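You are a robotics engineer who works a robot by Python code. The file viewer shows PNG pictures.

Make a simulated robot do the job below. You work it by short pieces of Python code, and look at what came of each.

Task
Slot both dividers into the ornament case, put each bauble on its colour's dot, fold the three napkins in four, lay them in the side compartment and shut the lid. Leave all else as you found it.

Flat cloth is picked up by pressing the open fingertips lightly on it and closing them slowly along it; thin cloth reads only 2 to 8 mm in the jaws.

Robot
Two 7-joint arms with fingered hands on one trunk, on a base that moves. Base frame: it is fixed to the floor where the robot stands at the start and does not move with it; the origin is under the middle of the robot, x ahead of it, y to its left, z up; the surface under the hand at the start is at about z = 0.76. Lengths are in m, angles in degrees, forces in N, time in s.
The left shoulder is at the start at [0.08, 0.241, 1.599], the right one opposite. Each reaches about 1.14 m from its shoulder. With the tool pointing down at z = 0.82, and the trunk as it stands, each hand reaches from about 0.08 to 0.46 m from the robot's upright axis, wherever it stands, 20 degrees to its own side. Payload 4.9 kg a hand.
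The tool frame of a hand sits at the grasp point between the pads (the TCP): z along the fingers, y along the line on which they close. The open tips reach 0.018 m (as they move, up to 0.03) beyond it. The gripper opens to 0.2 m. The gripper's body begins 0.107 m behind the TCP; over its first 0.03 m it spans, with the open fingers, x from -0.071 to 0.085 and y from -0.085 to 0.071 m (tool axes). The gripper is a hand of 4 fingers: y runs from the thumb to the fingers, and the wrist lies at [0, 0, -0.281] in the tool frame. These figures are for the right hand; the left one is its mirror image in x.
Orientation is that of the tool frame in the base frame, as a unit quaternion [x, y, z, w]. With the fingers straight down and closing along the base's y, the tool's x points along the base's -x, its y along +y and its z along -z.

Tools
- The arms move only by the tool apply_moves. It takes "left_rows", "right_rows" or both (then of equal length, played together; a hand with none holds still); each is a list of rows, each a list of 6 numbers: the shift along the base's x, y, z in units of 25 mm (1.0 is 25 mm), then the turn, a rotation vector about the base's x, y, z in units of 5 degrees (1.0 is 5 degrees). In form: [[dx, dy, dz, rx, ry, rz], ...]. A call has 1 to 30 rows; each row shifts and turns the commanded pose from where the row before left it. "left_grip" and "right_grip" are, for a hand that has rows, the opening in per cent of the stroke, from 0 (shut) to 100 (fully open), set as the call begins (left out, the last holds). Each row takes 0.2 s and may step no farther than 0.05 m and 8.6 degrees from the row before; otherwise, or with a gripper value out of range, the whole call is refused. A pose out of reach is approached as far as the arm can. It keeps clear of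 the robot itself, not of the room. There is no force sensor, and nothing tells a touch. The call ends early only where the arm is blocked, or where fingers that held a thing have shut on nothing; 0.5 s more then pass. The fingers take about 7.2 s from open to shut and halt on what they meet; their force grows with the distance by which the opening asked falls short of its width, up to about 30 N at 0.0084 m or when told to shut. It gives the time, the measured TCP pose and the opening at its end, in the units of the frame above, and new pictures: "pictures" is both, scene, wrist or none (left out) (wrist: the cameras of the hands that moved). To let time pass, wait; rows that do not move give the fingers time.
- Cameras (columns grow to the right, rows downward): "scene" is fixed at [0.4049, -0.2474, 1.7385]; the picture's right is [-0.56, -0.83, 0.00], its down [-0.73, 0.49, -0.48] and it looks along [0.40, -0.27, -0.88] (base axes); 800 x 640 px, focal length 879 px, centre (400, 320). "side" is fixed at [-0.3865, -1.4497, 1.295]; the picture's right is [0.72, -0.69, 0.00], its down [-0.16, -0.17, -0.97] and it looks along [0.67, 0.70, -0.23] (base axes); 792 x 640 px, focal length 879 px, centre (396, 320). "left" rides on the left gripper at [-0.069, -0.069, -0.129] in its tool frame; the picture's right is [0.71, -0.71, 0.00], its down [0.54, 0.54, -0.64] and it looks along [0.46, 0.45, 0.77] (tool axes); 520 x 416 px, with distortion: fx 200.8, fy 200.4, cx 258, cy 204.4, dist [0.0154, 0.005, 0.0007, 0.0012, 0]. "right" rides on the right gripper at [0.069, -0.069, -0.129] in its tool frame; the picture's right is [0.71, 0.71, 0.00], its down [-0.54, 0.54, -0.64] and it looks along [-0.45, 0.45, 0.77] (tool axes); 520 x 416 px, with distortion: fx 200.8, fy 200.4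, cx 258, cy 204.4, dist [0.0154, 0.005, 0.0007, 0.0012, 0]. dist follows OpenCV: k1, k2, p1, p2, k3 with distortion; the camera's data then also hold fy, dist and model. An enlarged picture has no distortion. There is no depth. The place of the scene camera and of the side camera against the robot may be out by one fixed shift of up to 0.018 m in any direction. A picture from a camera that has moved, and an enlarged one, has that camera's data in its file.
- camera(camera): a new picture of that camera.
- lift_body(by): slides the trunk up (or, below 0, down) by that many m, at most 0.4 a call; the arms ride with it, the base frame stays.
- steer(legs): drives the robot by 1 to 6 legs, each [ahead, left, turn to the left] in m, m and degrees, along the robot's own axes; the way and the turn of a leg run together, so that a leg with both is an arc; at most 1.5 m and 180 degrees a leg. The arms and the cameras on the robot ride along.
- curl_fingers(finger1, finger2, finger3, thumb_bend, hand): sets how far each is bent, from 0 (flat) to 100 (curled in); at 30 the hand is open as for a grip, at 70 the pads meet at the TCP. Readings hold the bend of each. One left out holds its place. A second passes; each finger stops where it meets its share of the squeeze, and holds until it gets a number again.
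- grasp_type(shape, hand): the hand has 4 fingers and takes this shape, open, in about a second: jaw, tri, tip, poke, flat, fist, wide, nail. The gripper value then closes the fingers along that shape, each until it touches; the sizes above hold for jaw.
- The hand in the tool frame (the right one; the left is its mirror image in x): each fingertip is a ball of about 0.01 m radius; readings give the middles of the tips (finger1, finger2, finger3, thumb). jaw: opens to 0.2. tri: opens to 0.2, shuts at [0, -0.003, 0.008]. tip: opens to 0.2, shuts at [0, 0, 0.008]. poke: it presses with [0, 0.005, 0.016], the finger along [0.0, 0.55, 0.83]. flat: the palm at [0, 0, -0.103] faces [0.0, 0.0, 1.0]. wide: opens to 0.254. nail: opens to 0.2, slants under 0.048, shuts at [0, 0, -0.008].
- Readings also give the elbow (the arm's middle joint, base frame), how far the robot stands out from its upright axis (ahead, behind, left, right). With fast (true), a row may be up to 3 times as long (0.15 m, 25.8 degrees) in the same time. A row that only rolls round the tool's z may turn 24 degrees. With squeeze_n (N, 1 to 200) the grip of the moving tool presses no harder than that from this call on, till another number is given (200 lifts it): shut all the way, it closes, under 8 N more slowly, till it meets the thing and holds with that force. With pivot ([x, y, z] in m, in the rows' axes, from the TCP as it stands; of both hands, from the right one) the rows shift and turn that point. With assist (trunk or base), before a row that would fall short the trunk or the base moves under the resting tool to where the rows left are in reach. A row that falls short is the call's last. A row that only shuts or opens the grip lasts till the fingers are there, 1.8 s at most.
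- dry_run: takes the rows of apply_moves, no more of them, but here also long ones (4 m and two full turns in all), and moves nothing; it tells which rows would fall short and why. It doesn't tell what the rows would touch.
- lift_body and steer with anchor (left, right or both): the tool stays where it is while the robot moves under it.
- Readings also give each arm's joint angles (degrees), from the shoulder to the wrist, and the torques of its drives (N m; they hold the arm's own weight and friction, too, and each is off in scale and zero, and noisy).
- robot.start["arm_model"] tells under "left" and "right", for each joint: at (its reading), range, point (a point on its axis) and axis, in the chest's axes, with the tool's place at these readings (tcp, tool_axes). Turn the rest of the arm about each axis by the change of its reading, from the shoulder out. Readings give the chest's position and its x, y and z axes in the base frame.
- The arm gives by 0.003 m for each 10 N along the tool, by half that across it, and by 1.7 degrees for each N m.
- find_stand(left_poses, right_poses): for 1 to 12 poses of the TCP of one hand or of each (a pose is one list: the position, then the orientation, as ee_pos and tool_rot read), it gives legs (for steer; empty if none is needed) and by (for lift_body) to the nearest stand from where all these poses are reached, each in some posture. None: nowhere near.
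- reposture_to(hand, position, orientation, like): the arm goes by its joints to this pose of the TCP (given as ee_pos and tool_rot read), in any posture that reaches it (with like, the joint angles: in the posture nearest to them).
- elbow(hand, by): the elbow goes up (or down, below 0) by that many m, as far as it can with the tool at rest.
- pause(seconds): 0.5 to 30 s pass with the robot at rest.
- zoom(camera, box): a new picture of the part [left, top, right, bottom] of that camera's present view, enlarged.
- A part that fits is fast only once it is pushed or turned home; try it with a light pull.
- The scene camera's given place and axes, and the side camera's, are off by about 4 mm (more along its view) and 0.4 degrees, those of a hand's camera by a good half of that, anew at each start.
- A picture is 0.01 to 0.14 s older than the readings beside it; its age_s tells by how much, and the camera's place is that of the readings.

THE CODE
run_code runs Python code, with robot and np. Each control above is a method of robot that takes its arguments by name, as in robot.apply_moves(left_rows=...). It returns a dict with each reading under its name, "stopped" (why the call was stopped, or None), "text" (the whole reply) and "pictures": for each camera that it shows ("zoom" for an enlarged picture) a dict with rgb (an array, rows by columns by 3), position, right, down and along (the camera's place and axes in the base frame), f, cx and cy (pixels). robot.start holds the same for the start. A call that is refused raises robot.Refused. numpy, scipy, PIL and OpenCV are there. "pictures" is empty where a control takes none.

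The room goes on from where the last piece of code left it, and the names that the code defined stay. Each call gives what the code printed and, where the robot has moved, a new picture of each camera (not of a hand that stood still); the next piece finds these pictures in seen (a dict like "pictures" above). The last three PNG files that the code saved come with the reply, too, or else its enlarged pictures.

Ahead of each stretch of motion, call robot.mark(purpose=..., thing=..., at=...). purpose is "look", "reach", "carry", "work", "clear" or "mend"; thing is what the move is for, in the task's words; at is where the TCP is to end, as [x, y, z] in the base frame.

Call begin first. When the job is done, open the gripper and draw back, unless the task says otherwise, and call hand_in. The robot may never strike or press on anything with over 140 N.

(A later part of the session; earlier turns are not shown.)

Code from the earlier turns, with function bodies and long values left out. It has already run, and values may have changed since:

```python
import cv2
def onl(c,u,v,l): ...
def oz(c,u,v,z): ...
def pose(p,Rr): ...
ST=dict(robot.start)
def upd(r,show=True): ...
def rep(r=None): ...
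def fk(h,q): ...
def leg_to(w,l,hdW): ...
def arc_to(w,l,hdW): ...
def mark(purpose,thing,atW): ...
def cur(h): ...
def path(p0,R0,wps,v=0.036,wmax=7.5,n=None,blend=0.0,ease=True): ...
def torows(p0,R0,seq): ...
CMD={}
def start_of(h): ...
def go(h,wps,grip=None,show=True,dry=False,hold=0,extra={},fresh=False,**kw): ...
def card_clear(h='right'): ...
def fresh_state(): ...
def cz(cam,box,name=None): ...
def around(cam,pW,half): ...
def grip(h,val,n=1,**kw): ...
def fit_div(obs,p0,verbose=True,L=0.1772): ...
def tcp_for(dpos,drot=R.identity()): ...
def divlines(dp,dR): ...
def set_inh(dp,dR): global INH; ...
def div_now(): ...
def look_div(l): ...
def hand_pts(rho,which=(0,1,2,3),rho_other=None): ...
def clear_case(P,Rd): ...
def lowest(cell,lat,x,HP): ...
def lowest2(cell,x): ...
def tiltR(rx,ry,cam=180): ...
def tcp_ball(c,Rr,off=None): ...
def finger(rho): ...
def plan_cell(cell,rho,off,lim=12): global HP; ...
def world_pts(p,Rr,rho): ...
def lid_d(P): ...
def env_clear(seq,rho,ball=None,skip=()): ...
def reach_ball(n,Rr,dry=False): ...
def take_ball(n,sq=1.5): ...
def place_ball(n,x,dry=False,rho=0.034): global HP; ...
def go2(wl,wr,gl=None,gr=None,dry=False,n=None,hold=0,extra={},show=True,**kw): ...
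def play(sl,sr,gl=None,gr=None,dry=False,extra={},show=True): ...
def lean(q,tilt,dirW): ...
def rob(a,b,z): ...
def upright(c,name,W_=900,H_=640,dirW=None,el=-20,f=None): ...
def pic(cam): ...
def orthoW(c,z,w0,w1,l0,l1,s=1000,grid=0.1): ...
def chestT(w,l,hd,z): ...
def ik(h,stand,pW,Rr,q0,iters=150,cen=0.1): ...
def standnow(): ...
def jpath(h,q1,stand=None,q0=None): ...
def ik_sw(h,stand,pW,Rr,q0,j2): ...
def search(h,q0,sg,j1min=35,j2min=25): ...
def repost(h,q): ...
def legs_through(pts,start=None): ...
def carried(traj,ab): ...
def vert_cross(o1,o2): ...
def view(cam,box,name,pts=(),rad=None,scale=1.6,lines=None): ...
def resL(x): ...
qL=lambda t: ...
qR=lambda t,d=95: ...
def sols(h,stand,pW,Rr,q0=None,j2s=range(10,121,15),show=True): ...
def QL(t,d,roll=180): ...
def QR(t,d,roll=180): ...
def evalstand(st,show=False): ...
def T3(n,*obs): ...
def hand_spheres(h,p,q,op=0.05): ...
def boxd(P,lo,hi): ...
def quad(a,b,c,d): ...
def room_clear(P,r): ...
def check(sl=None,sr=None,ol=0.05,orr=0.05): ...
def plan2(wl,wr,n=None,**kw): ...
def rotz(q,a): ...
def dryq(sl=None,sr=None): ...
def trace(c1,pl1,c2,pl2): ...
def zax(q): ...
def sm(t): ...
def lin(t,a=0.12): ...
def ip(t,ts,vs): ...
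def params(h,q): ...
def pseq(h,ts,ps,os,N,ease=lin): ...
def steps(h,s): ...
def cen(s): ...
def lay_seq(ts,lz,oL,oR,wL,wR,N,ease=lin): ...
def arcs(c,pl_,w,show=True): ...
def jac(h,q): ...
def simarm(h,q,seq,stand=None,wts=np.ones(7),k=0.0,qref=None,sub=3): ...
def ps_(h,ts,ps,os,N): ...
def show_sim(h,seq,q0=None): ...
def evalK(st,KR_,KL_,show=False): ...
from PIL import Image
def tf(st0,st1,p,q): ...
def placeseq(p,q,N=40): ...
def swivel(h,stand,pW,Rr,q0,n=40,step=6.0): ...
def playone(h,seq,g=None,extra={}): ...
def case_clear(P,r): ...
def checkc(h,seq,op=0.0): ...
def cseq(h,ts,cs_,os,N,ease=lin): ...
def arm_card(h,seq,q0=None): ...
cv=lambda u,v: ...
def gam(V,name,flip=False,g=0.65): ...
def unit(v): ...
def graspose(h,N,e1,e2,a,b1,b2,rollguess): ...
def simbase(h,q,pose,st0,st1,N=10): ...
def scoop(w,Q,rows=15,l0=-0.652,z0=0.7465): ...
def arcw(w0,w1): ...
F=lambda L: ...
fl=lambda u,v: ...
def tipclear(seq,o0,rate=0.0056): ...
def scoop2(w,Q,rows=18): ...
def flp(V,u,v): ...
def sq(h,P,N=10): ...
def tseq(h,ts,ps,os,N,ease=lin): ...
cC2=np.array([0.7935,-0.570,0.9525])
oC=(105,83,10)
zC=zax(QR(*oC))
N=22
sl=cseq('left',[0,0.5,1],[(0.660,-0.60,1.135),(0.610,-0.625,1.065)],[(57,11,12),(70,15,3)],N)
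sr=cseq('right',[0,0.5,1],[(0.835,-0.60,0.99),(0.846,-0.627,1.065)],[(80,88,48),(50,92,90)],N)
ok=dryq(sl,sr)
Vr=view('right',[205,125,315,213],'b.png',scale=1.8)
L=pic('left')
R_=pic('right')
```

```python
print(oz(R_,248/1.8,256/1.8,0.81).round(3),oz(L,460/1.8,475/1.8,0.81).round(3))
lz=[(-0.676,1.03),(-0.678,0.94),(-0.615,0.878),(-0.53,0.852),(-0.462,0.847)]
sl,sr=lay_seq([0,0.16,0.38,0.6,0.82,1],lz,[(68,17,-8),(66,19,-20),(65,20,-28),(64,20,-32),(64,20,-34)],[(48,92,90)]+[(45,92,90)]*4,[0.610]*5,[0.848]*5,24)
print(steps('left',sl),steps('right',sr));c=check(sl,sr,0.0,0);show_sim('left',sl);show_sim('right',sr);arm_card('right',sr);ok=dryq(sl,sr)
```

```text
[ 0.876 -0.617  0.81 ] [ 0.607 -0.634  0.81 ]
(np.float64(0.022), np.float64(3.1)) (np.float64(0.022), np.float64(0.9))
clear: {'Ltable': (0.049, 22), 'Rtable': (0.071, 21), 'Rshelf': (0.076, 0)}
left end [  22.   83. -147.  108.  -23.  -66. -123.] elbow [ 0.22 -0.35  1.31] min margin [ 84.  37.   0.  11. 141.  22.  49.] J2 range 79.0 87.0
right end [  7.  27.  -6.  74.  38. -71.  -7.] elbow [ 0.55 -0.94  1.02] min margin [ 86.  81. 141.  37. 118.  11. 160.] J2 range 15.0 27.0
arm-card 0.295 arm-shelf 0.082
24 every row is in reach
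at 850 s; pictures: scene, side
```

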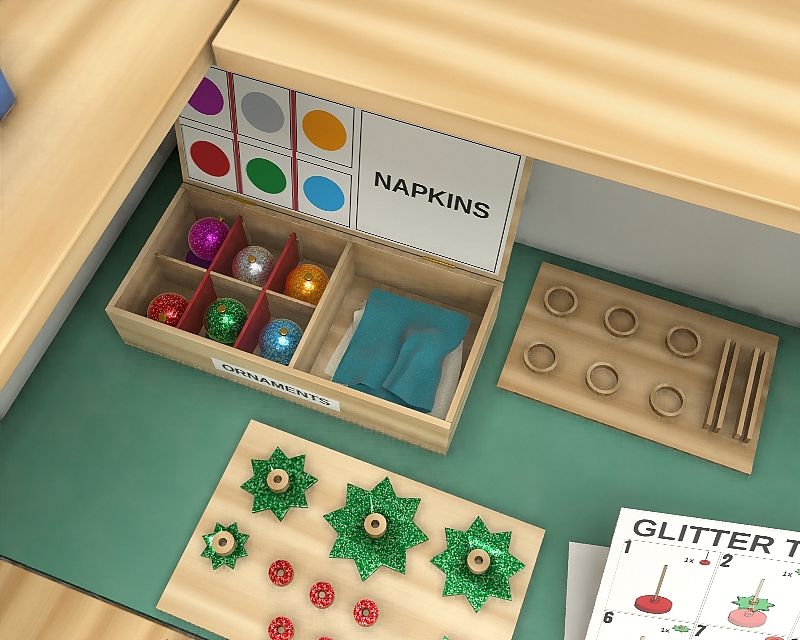

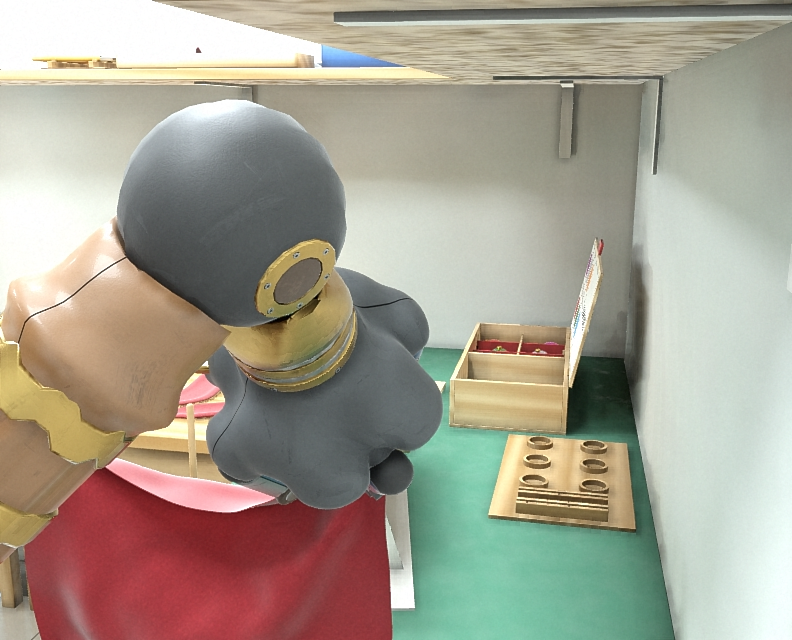

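```python
mark('work','red napkin',sr[-1][0])
play(sl,sr)
L=pic('left');R_=pic('right')
Image.fromarray(cv2.resize(L['rgb'],None,fx=1.8,fy=1.8,interpolation=cv2.INTER_CUBIC)).save('a.png')
Image.fromarray(cv2.resize(R_['rgb'],None,fx=1.8,fy=1.8,interpolation=cv2.INTER_CUBIC)).save('b.png')
Image.fromarray(np.hstack([orthoW(L,0.763,0.55,0.93,-0.72,-0.42,s=1800,grid=0.05),orthoW(R_,0.763,0.55,0.93,-0.72,-0.42,s=1800,grid=0.05)])).save('c.png')
```

```text
ok t 856.1 chest 1.3926
  left tcp [ 0.6033 -0.4635  0.8512] err mm [0.1 1.  0.7] rot 0.3 grip 0.0 elbow [ 0.149 -0.328  1.253] q [32.5, 75.8, -139.6, 109.1, -25.3, -60.9, -138.0]
  right tcp [ 0.8486 -0.4672  0.8513] err mm [ 0.4  0.4 -1.4] rot 0.2 grip 0.0 elbow [ 0.542 -0.943  1.008] q [7.8, 25.8, -5.7, 76.2, 37.1, -72.4, -6.8]
at 856 s; pictures: scene, right, left, side, a.png, b.png, c.png
```

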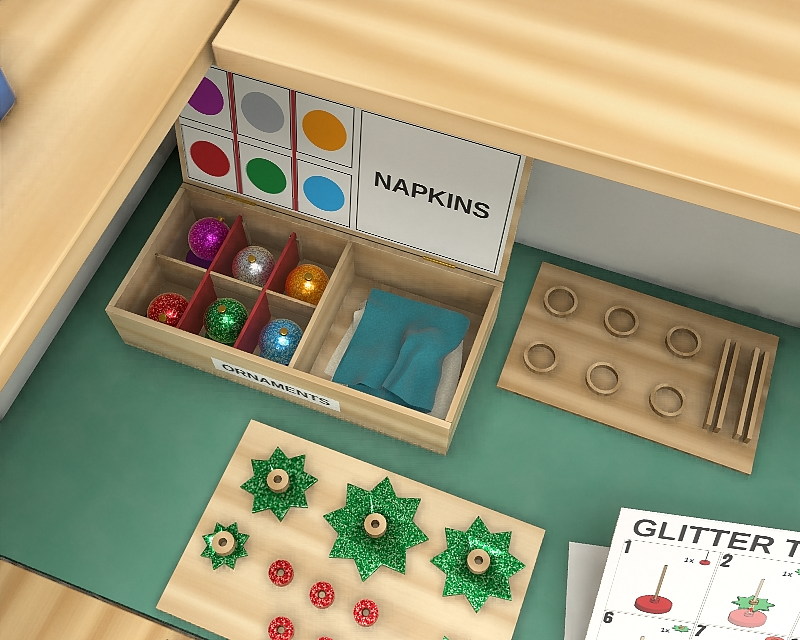

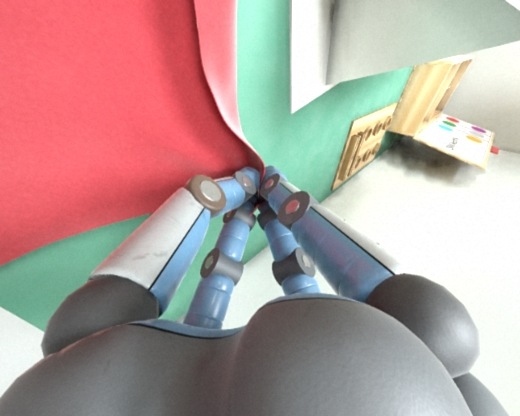

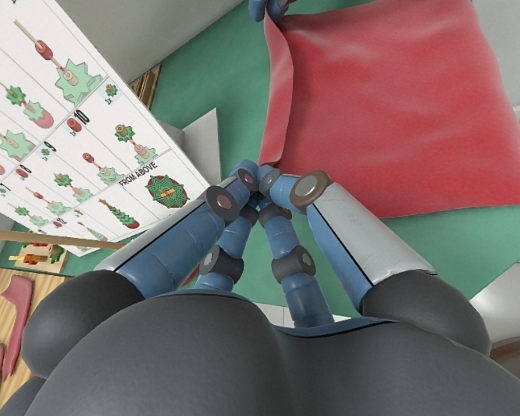

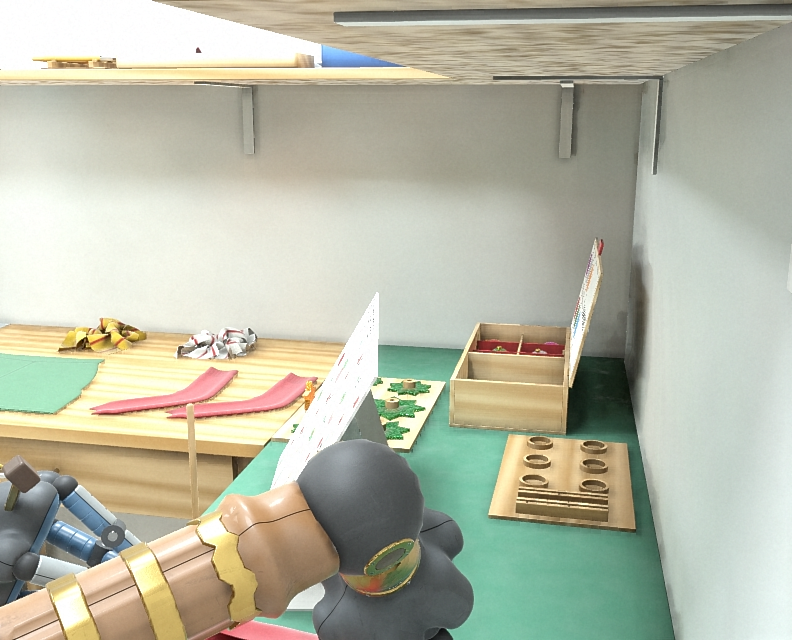

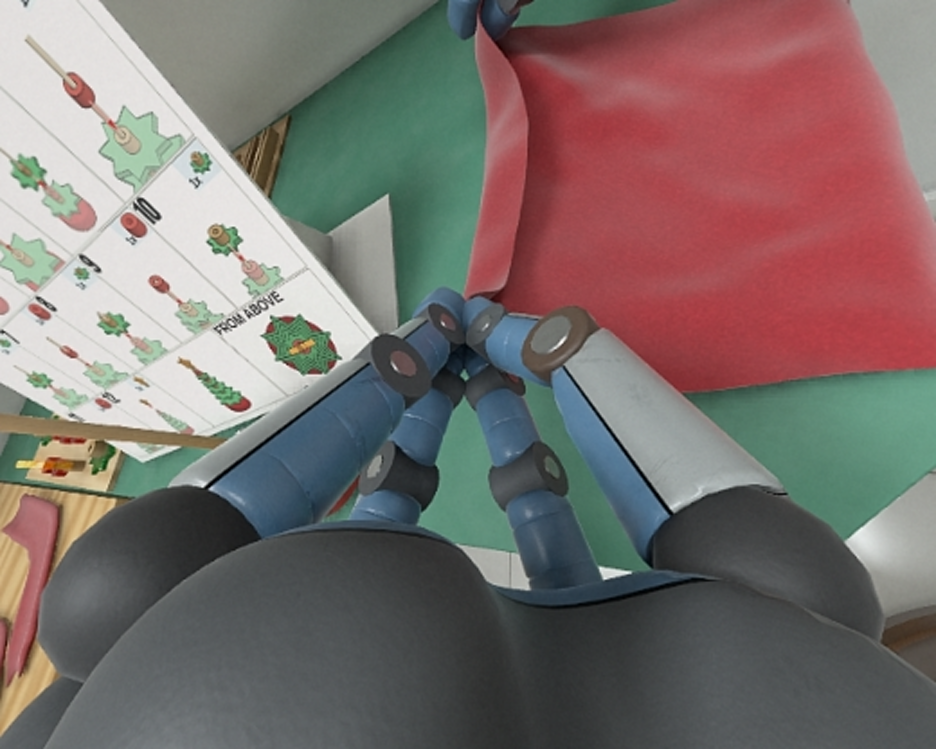

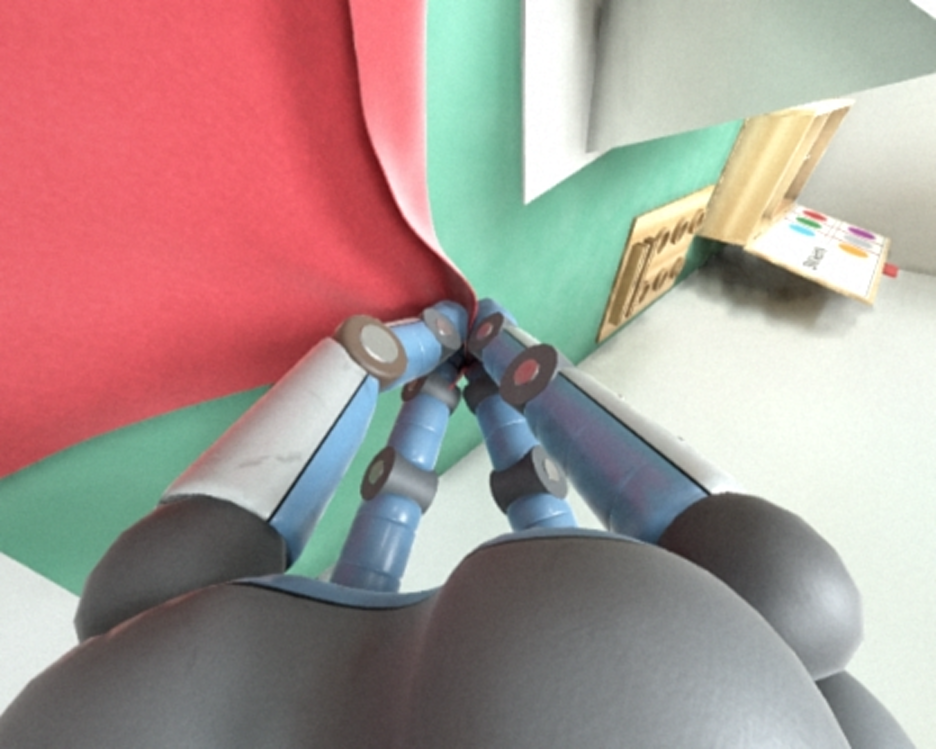

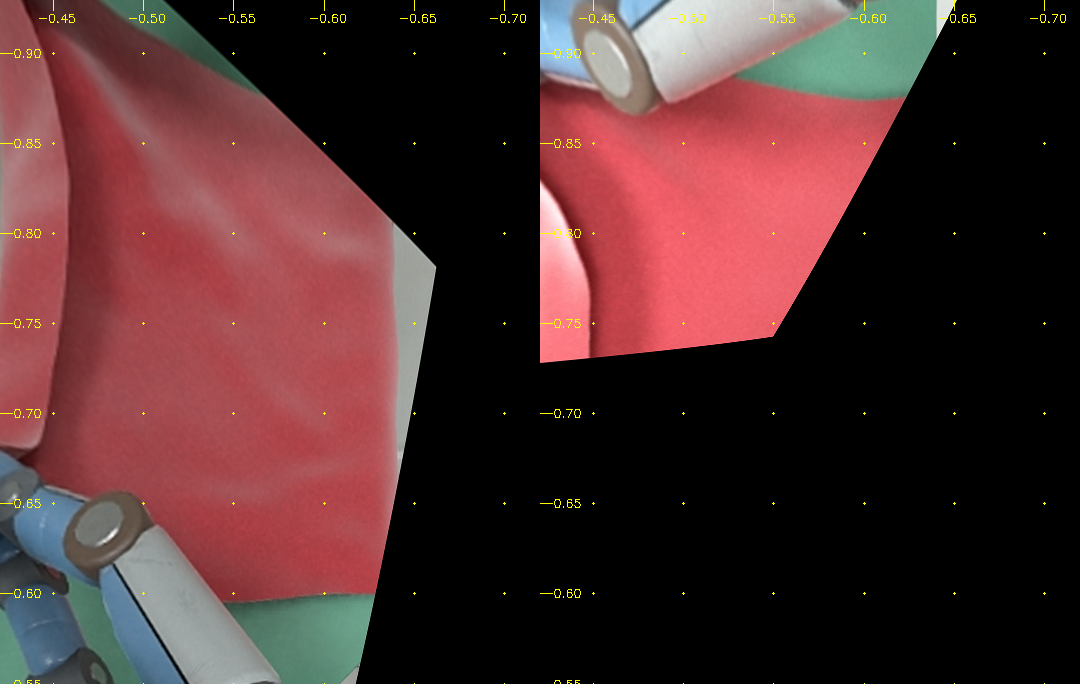

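```python
lz=[(-0.47,0.827),(-0.512,0.828),(-0.573,0.826),(-0.62,0.807),(-0.645,0.787)]
sl,sr=lay_seq([0,0.14,0.34,0.6,0.83,1],lz,[(64,20,-38),(64,20,-42),(63,20,-45),(62,20,-46),(62,20,-46)],[(45,92,90)]*5,[0.611,0.612,0.612,0.612,0.612],[0.851,0.854,0.855,0.855,0.855],17)
print(steps('left',sl),steps('right',sr));c=check(sl,sr,0.0,0);show_sim('left',sl);ok=dryq(sl,sr)
if ok and min(v[0] for v in c.values())>0.004:
    mark('work','red napkin',sr[-1][0])
    play(sl,sr)
    L=pic('left');R_=pic('right')
    Image.fromarray(cv2.resize(L['rgb'],None,fx=1.8,fy=1.8,interpolation=cv2.INTER_CUBIC)).save('a.png')
    Image.fromarray(cv2.resize(R_['rgb'],None,fx=1.8,fy=1.8,interpolation=cv2.INTER_CUBIC)).save('b.png')
    Image.fromarray(np.hstack([orthoW(L,0.768,0.55,0.93,-0.72,-0.42,s=1800,grid=0.05),orthoW(R_,0.768,0.55,0.93,-0.72,-0.42,s=1800,grid=0.05)])).save('c.png')
```

```text
(np.float64(0.016), np.float64(1.8)) (np.float64(0.016), np.float64(0.0))
clear: {'Ltable': (0.005, 15), 'Rtable': (0.012, 16)}
left end [  16.   63. -139.  106.  -21.  -78. -151.] elbow [ 0.24 -0.42  1.17] min margin [ 74.  49.   5.  37. 137.  37.  20.] J2 range 63.0 75.0
17 every row is in reach
ok t 860.7 chest 1.3933
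  left tcp [ 0.6055 -0.6465  0.7913] err mm [0.1 0.9 0.5] rot 0.2 grip 0.0 elbow [ 0.246 -0.42   1.166] q [15.0, 63.4, -138.9, 106.3, -20.6, -78.6, -151.3]
  right tcp [ 0.8561 -0.6502  0.7917] err mm [ 0.9  0.4 -1. ] rot 0.2 grip 0.0 elbow [ 0.484 -1.025  0.966] q [19.4, 12.6, -0.4, 86.8, 41.3, -80.7, -21.9]
at 861 s; pictures: scene, right, left, side, a.png, b.png, c.png
```

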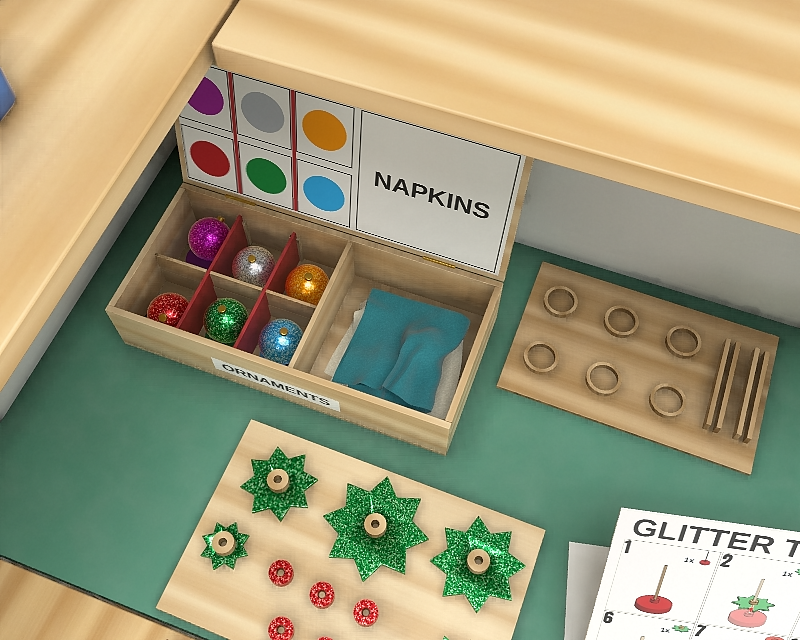

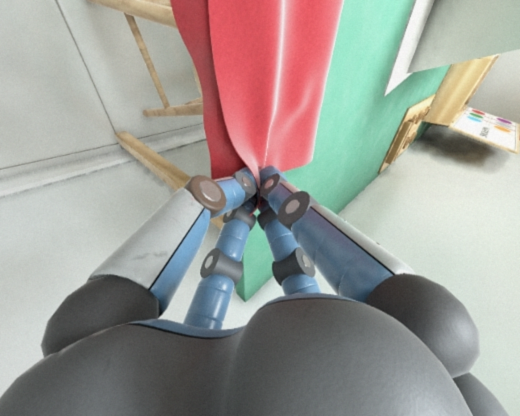

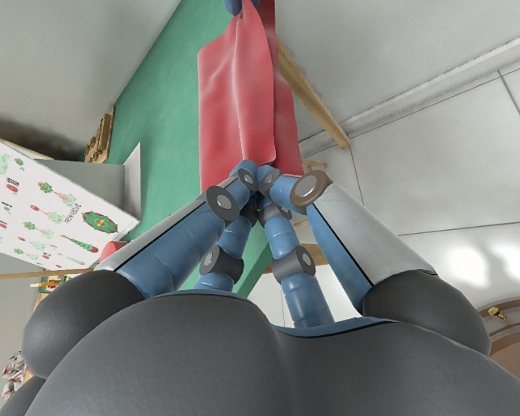

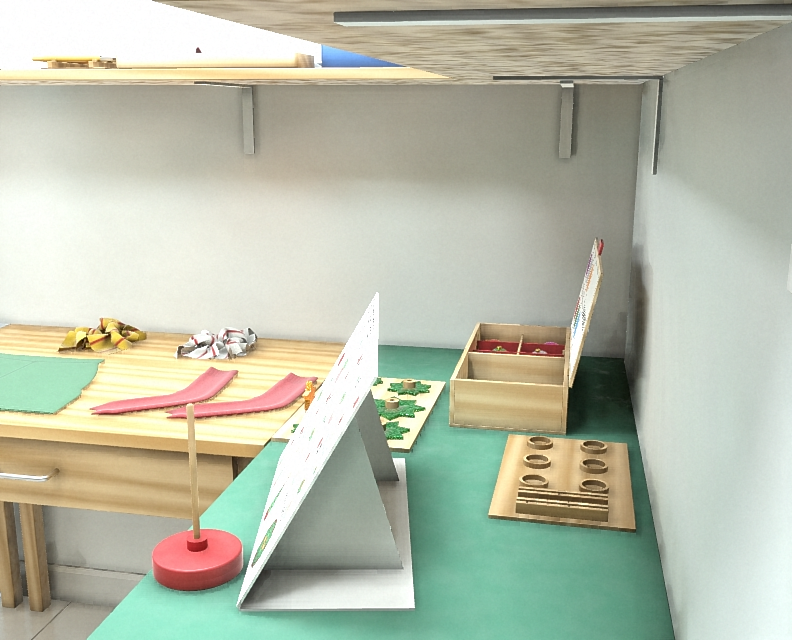

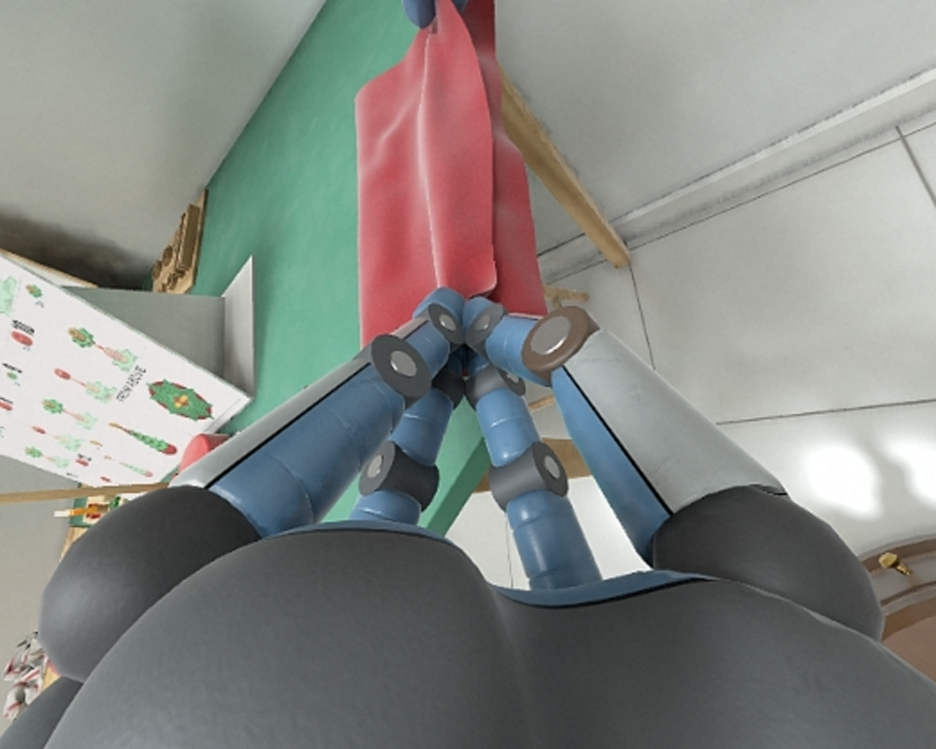

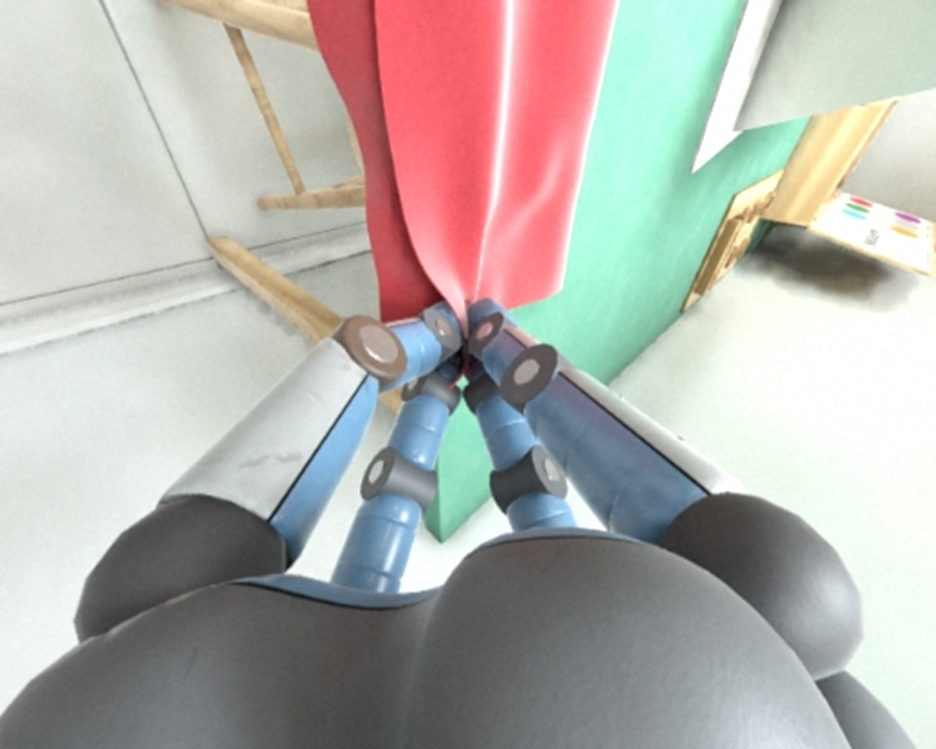

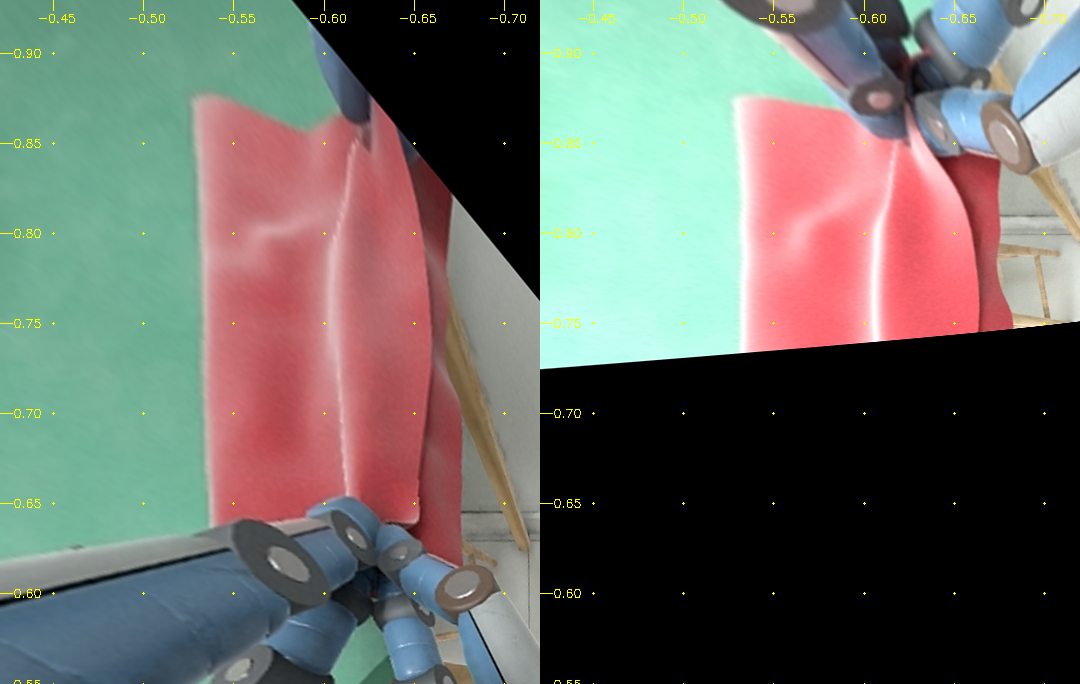

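```python
sc=lambda P:[(u/1.8,v/1.8) for u,v in P]
print('top hem');trace(R_,sc([(378,5),(385,120),(403,210),(430,280)]),L,sc([(445,0),(465,25),(480,70),(490,130),(493,200),(495,285)]))
print('bottom hem');trace(R_,sc([(311,5),(340,90),(365,160),(368,230),(381,315)]),L,sc([(494,0),(496,50),(502,90),(500,120),(522,155),(535,240),(545,310)]))
print('ridge');trace(R_,sc([(511,5),(503,120),(485,220)]),L,sc([(432,35),(423,80),(421,150),(428,220),(436,285)]))
print('fold');trace(R_,sc([(615,5),(590,150),(563,285)]),L,sc([(360,90),(356,110),(359,200),(363,340)]))
```

```text
top hem
(210.0, 2.7777777777777777) [ 0.7414 -0.6307  0.7243] 0.0
(213.88888888888889, 66.66666666666667) [ 0.7756 -0.6369  0.7303] 0.0
(223.88888888888889, 116.66666666666666) [ 0.8048 -0.6476  0.7522] 0.0
(238.88888888888889, 155.55555555555554) [ 0.8312 -0.6475  0.7678] 0.0
bottom hem
(172.77777777777777, 2.7777777777777777) [ 0.7422 -0.6483  0.7066] 0.0
(188.88888888888889, 50.0) [ 0.7661 -0.6515  0.7234] 0.2
(202.77777777777777, 88.88888888888889) [ 0.7908 -0.6432  0.7209] 0.1
(204.44444444444443, 127.77777777777777) [ 0.8342 -0.6255  0.6849] 0.0
(211.66666666666666, 175.0) [ 0.879  -0.6382  0.7071] 0.0
ridge
(283.88888888888886, 2.7777777777777777) [ 0.7419 -0.607   0.7692] 0.0
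(279.44444444444446, 66.66666666666667) [ 0.7731 -0.6173  0.7781] 0.0
(269.44444444444446, 122.22222222222221) [ 0.8292 -0.5697  0.73  ] 0.0
fold
(341.6666666666667, 2.7777777777777777) [ 0.7373 -0.5447  0.7742] 0.0
(327.77777777777777, 83.33333333333333) [ 0.7884 -0.5496  0.7796] 0.0
(312.77777777777777, 158.33333333333334) [ 0.8796 -0.5149  0.76  ] 1.9
at 861 s; pictures: none, as the robot has not moved
```

```python
N=12
sl=cseq('left',[0,0.38,0.7,1],[(0.611,-0.651,0.794),(0.585,-0.675,0.803),(0.56,-0.675,0.84)],[(62,20,-46),(62,20,-44),(56,17,-25)],N)
sr=cseq('right',[0,0.38,0.7,1],[(0.855,-0.651,0.793),(0.857,-0.685,0.805),(0.857,-0.735,0.815)],[(45,92,90),(49,92,86),(60,91,66)],N)
print(steps('left',sl),steps('right',sr));c=check(sl[3:],sr[3:],0.026,0.026);ok=dryq(sl,sr)
if ok and min(v[0] for v in c.values())>0.001:
    mark('clear','red napkin',sr[-1][0])
    play(sl,sr,gl=13,gr=13)
    L=pic('left');R_=pic('right')
    Image.fromarray(cv2.resize(L['rgb'],None,fx=1.8,fy=1.8,interpolation=cv2.INTER_CUBIC)).save('a.png')
    Image.fromarray(cv2.resize(R_['rgb'],None,fx=1.8,fy=1.8,interpolation=cv2.INTER_CUBIC)).save('b.png')
    Image.fromarray(np.hstack([orthoW(L,0.768,0.55,0.93,-0.72,-0.42,s=1800,grid=0.05),orthoW(R_,0.768,0.55,0.93,-0.72,-0.42,s=1800,grid=0.05)])).save('c.png')
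```

```text
(np.float64(0.016), np.float64(7.3)) (np.float64(0.017), np.float64(8.7))
clear: {'Ltable': (0.005, 0), 'Rtable': (0.016, 0)}
12 every row is in reach
Traceback (most recent call last):
  File "code328", line 7, in <module>
    play(sl,sr,gl=13,gr=13)
    ~~~~^^^^^^^^^^^^^^^^^^^
  File "code50", line 15, in play
    r=upd(robot.apply_moves(**a),False)
          ~~~~~~~~~~~~~~~~~^^^^^
Refused: row 11 steps farther than a row can; nothing moved
at 861 s; pictures: scene, side
```

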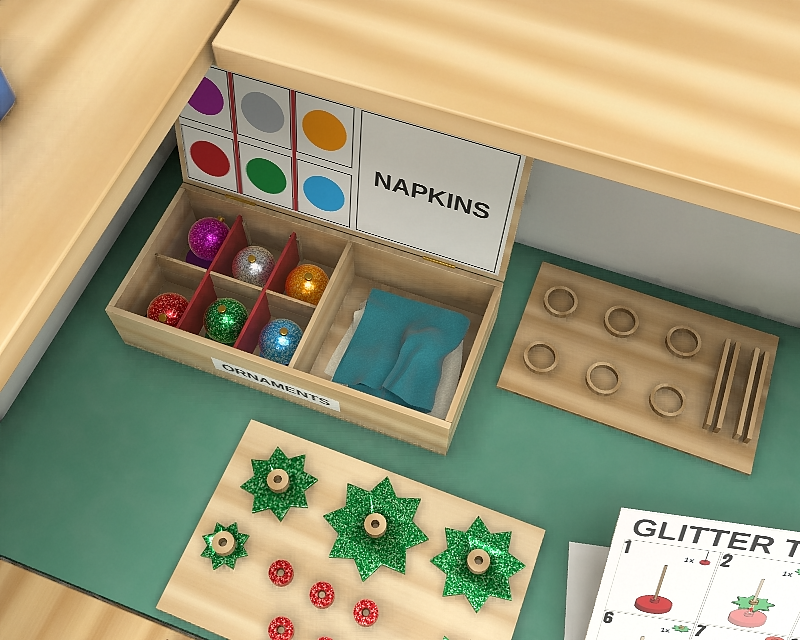

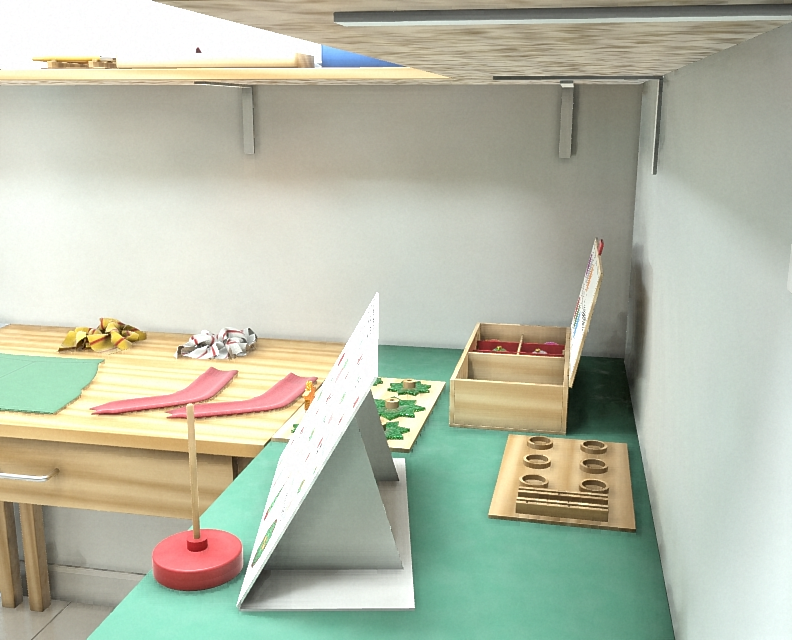

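```python
sr=cseq('right',[0,0.38,0.7,1],[(0.855,-0.651,0.793),(0.857,-0.685,0.805),(0.857,-0.735,0.815)],[(45,92,90),(49,92,86),(58,91,70)],N)
print(steps('right',sr))
mark('clear','red napkin',sr[-1][0])
play(sl,sr,gl=13,gr=13)
L=pic('left');R_=pic('right')
Image.fromarray(cv2.resize(L['rgb'],None,fx=1.8,fy=1.8,interpolation=cv2.INTER_CUBIC)).save('a.png')
Image.fromarray(cv2.resize(R_['rgb'],None,fx=1.8,fy=1.8,interpolation=cv2.INTER_CUBIC)).save('b.png')
Image.fromarray(np.hstack([orthoW(L,0.768,0.55,0.93,-0.72,-0.42,s=1800,grid=0.05),orthoW(R_,0.768,0.55,0.93,-0.72,-0.42,s=1800,grid=0.05)])).save('c.png')
```

```text
(np.float64(0.017), np.float64(6.9))
ok t 864.2 chest 1.3924
  left tcp [ 0.5539 -0.6761  0.8452] err mm [0.3 0.8 0.7] rot 0.1 grip 0.0253 elbow [ 0.192 -0.388  1.164] q [24.4, 63.2, -136.3, 121.3, -16.9, -79.9, -144.4]
  right tcp [ 0.8573 -0.7416  0.8191] err mm [ 0.2  0.1 -0.1] rot 0.1 grip 0.026 elbow [ 0.451 -1.058  0.954] q [25.8, 7.2, 7.5, 90.9, 56.0, -86.1, -13.2]
at 864 s; pictures: scene, right, left, side, a.png, b.png, c.png
```

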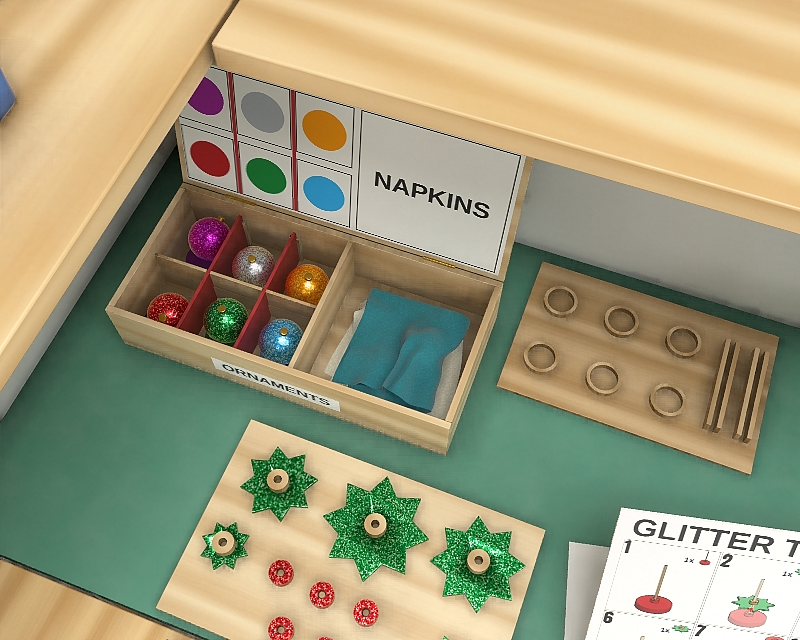

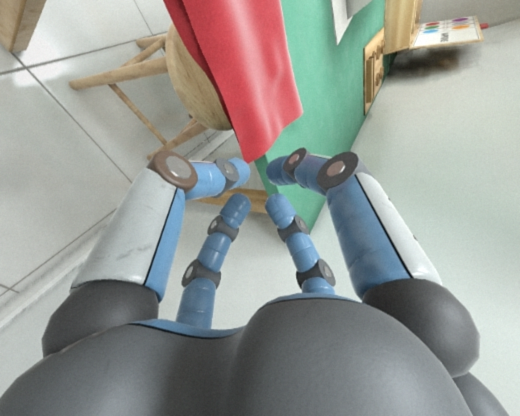

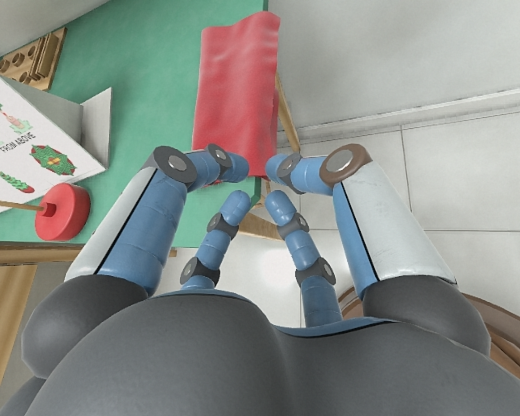

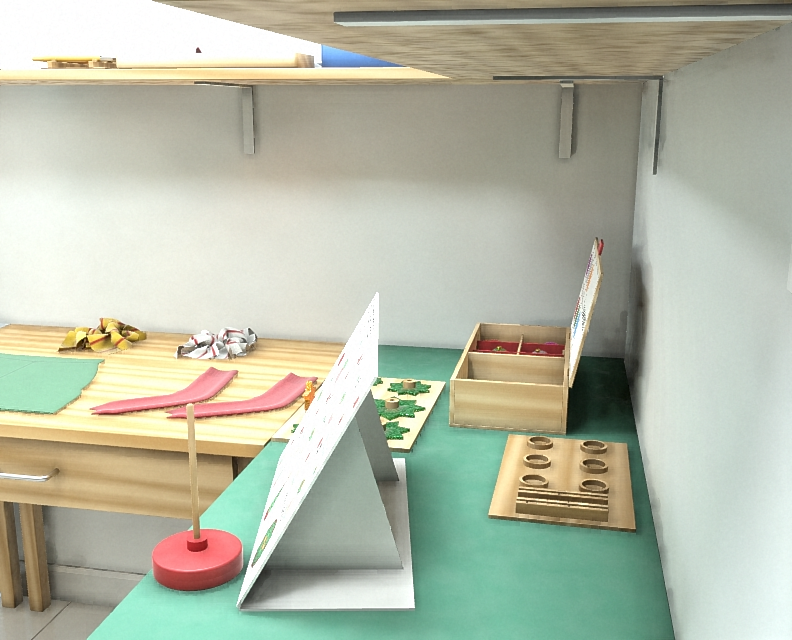

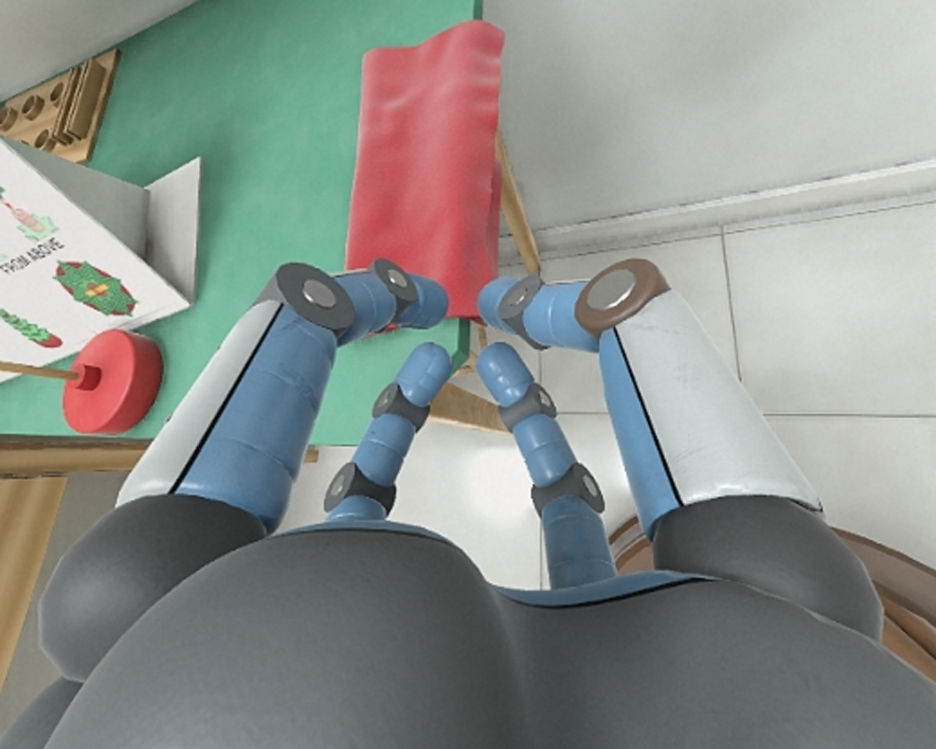

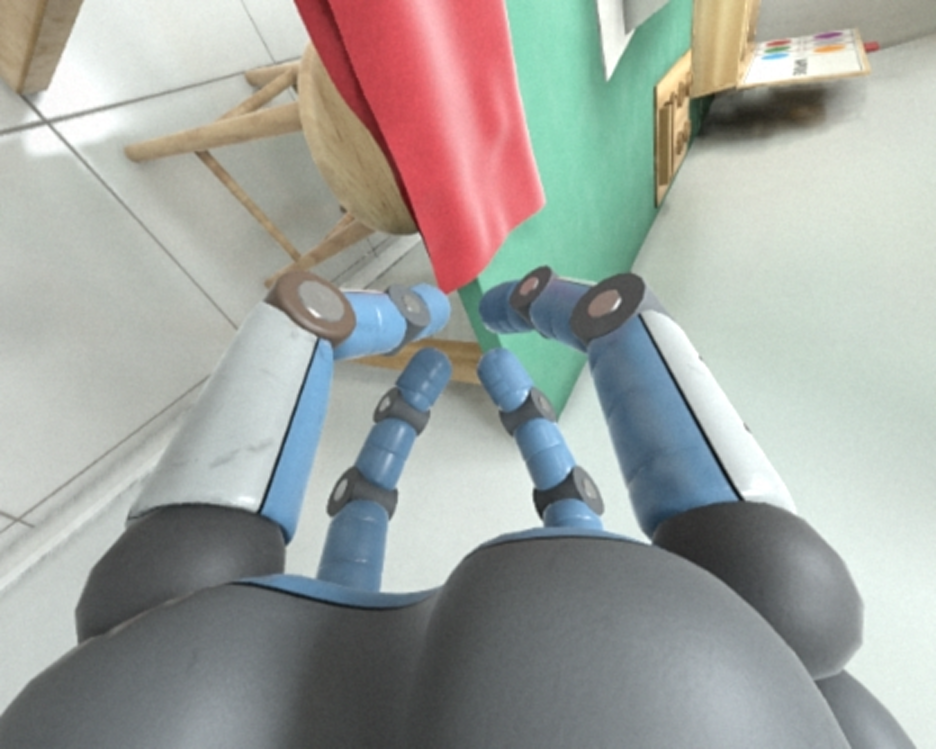

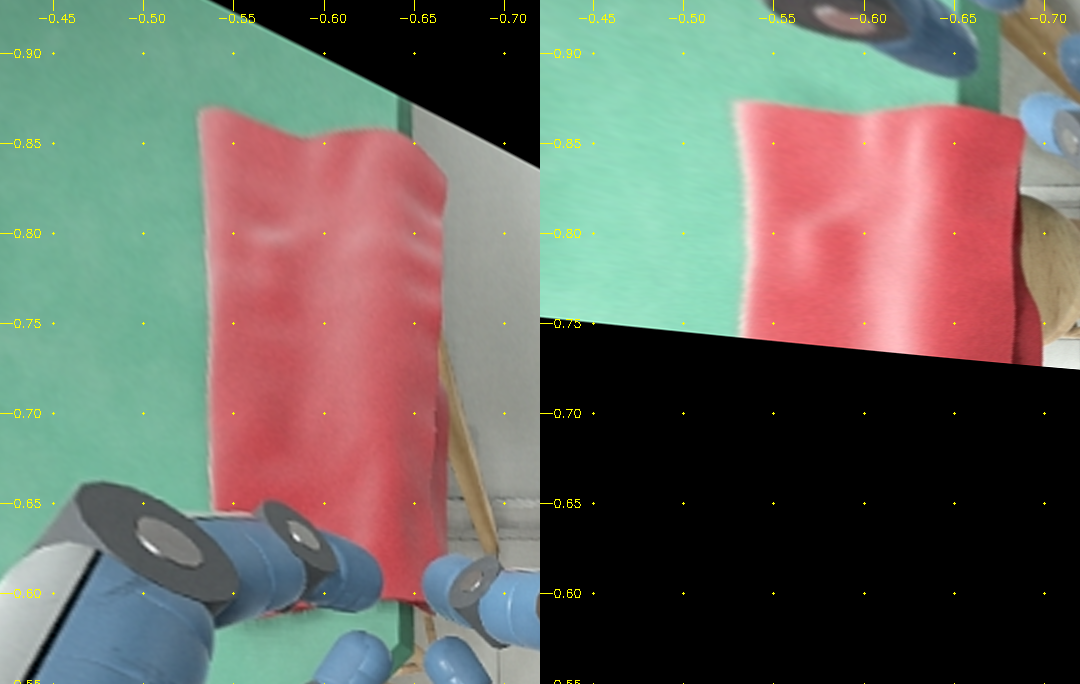

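```python
T3('back hem corner',(L,505/1.8,35/1.8),(R_,442/1.8,293/1.8));T3('back fold corner',(L,364/1.8,54/1.8),(R_,546/1.8,203/1.8))
legs,traj=legs_through([(0.142,-0.963,28)])
mark('reach','red napkin',(0.85,-0.652,0.7465))
r=upd(robot.steer(legs=legs,anchor='both'),False);print(r['stopped']);CMD.clear();rep()
N=25
sl=tseq('left',[0,0.35,0.7,1],[(0.63,-0.63,0.875),(0.75,-0.575,0.875),(0.835,-0.548,0.845)],[(42,10,45),(20,3,118),(4,0,180)],N)
sr=tseq('right',[0,0.5,1],[(0.856,-0.755,0.79),(0.85,-0.715,0.748)],[(78,89,-10),(90,87,-90)],N)
print(steps('left',sl),steps('right',sr));c=check(sl,sr,0.05,0.08);show_sim('left',sl);show_sim('right',sr);arm_card('left',sl);ok=dryq(sl,sr)
```

```text
back hem corner [ 0.8815 -0.6575  0.7333] [2.3 2.3] d from L 0.347 R 0.123
back fold corner [ 0.874  -0.5281  0.7664] [2.2 2.2] d from L 0.361 R 0.221
None
t 867.1 base W [ 0.14  -0.959] hd 28.8 chest z 1.393
left tcp [ 0.5511 -0.6732  0.8451] grip 0.0253 elbow [ 0.273 -0.365  1.166] q [37.7, 64.0, -145.3, 128.0, -21.5, -89.7, -138.0]
right tcp [ 0.8557 -0.7363  0.819 ] grip 0.026 elbow [ 0.461 -1.095  0.966] q [13.4, 12.6, -1.4, 83.7, 56.5, -80.4, -11.6]
(np.float64(0.018), np.float64(9.3)) (np.float64(0.007), np.float64(7.7))
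clear: {'Ltable': (0.06, 0), 'Rtable': (0.056, 24)}
left end [  9.  51. -57.  60.  40. -89. -36.] elbow [ 0.4  -0.51  1.13] min margin [ 51.  60.   3.  18. 124.  25.  35.] J2 range 43.0 64.0
right end [  8.  19.  10.  41.  94. -76. 105.] elbow [ 0.5  -1.07  0.99] min margin [ 93.  78. 137.  39.  70.  35.  67.] J2 range 12.0 19.0
arm-card 0.188 arm-shelf 0.123
25 every row is in reach
at 867 s; pictures: scene, right, left, side
```

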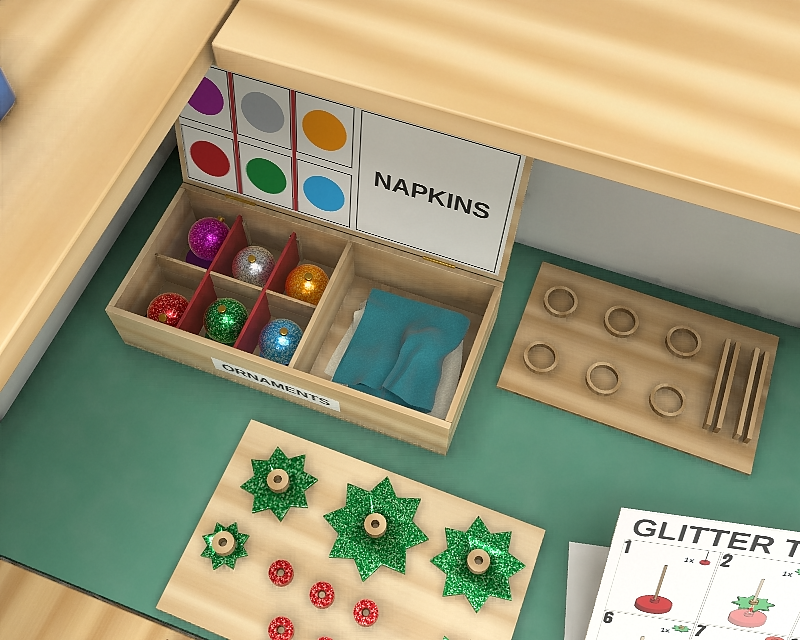

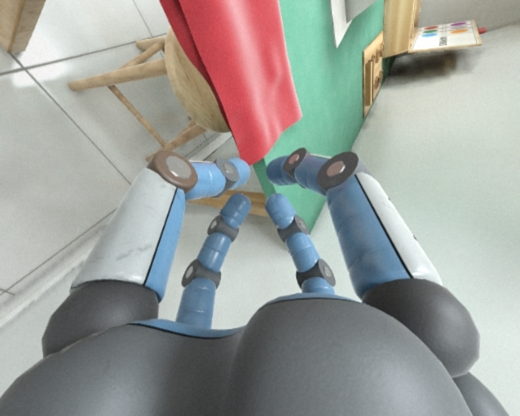

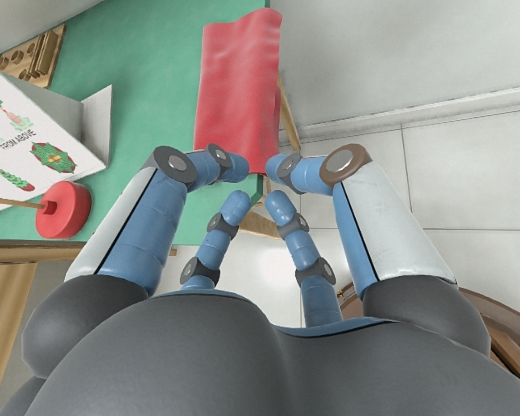

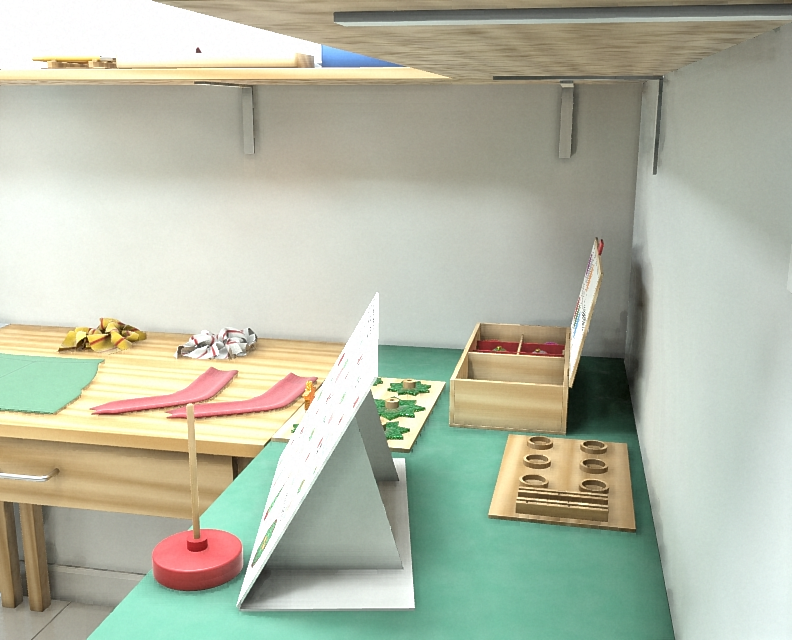

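```python
for r0,r1 in[(180,30),(270,90)]:
    P=[((0.551,-0.673,0.845),(56,17,-25)),((0.75,-0.575,0.875),(20,3,r0-70)),((0.85,-0.545,0.783),(0.1,0,r0)),((0.795,-0.545,0.835),(4,0,r0*0.6+r1*0.4)),((0.62,-0.545,0.793),(15,0,r1))]
    Qs,e=simarm('left',ST['left_joint angles'],sq('left',P,15));print(r0,r1);print(Qs[14::15].round(0))
N=36
sl=tseq('left',[0,0.35,0.7,1],[(0.63,-0.63,0.875),(0.75,-0.575,0.875),(0.845,-0.545,0.835)],[(42,10,78),(20,3,180),(2,0,270)],N)
sr=tseq('right',[0,0.5,1],[(0.856,-0.755,0.79),(0.85,-0.71,0.748)],[(78,89,-10),(90,87,-90)],N)
print(steps('left',sl),steps('right',sr));c=check(sl,sr,0.05,0.08);ok=dryq(sl,sr)
s1=[(np.array([0.85,-0.545,0.7825]),QL(0.01,0,270))];s2=[(np.array([0.85,-0.666,0.783]),QR(90,87,-90))]
check(s1,s2,0.048,0.0)
```

```text
180 30
[[  36.   46.  -82.   98.   37.  -84.  -87.]
 [  -0.   56.  -57.   38.   45.  -80.  -42.]
 [  18.   52.  -70.   69.   47.  -88.  -90.]
 [  54.   55. -108.  106.   43.  -73. -162.]]
270 90
[[  25.   28.  -55.   98.   21.  -94.  -15.]
 [  -5.   51.  -35.   38.   27.  -84.   42.]
 [  12.   43.  -50.   69.   32.  -95.  -21.]
 [  59.   36.  -96.  106.   32.  -85. -119.]]
(np.float64(0.013), np.float64(9.4)) (np.float64(0.005), np.float64(5.3))
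clear: {'Ltable': (0.055, 35), 'Rtable': (0.051, 35)}
36 every row is in reach
clear: {'Ltable': (0.003, 0), 'Rtable': (0.012, 0), 'LR': (0.06, 0)}
at 867 s; pictures: scene, side
```

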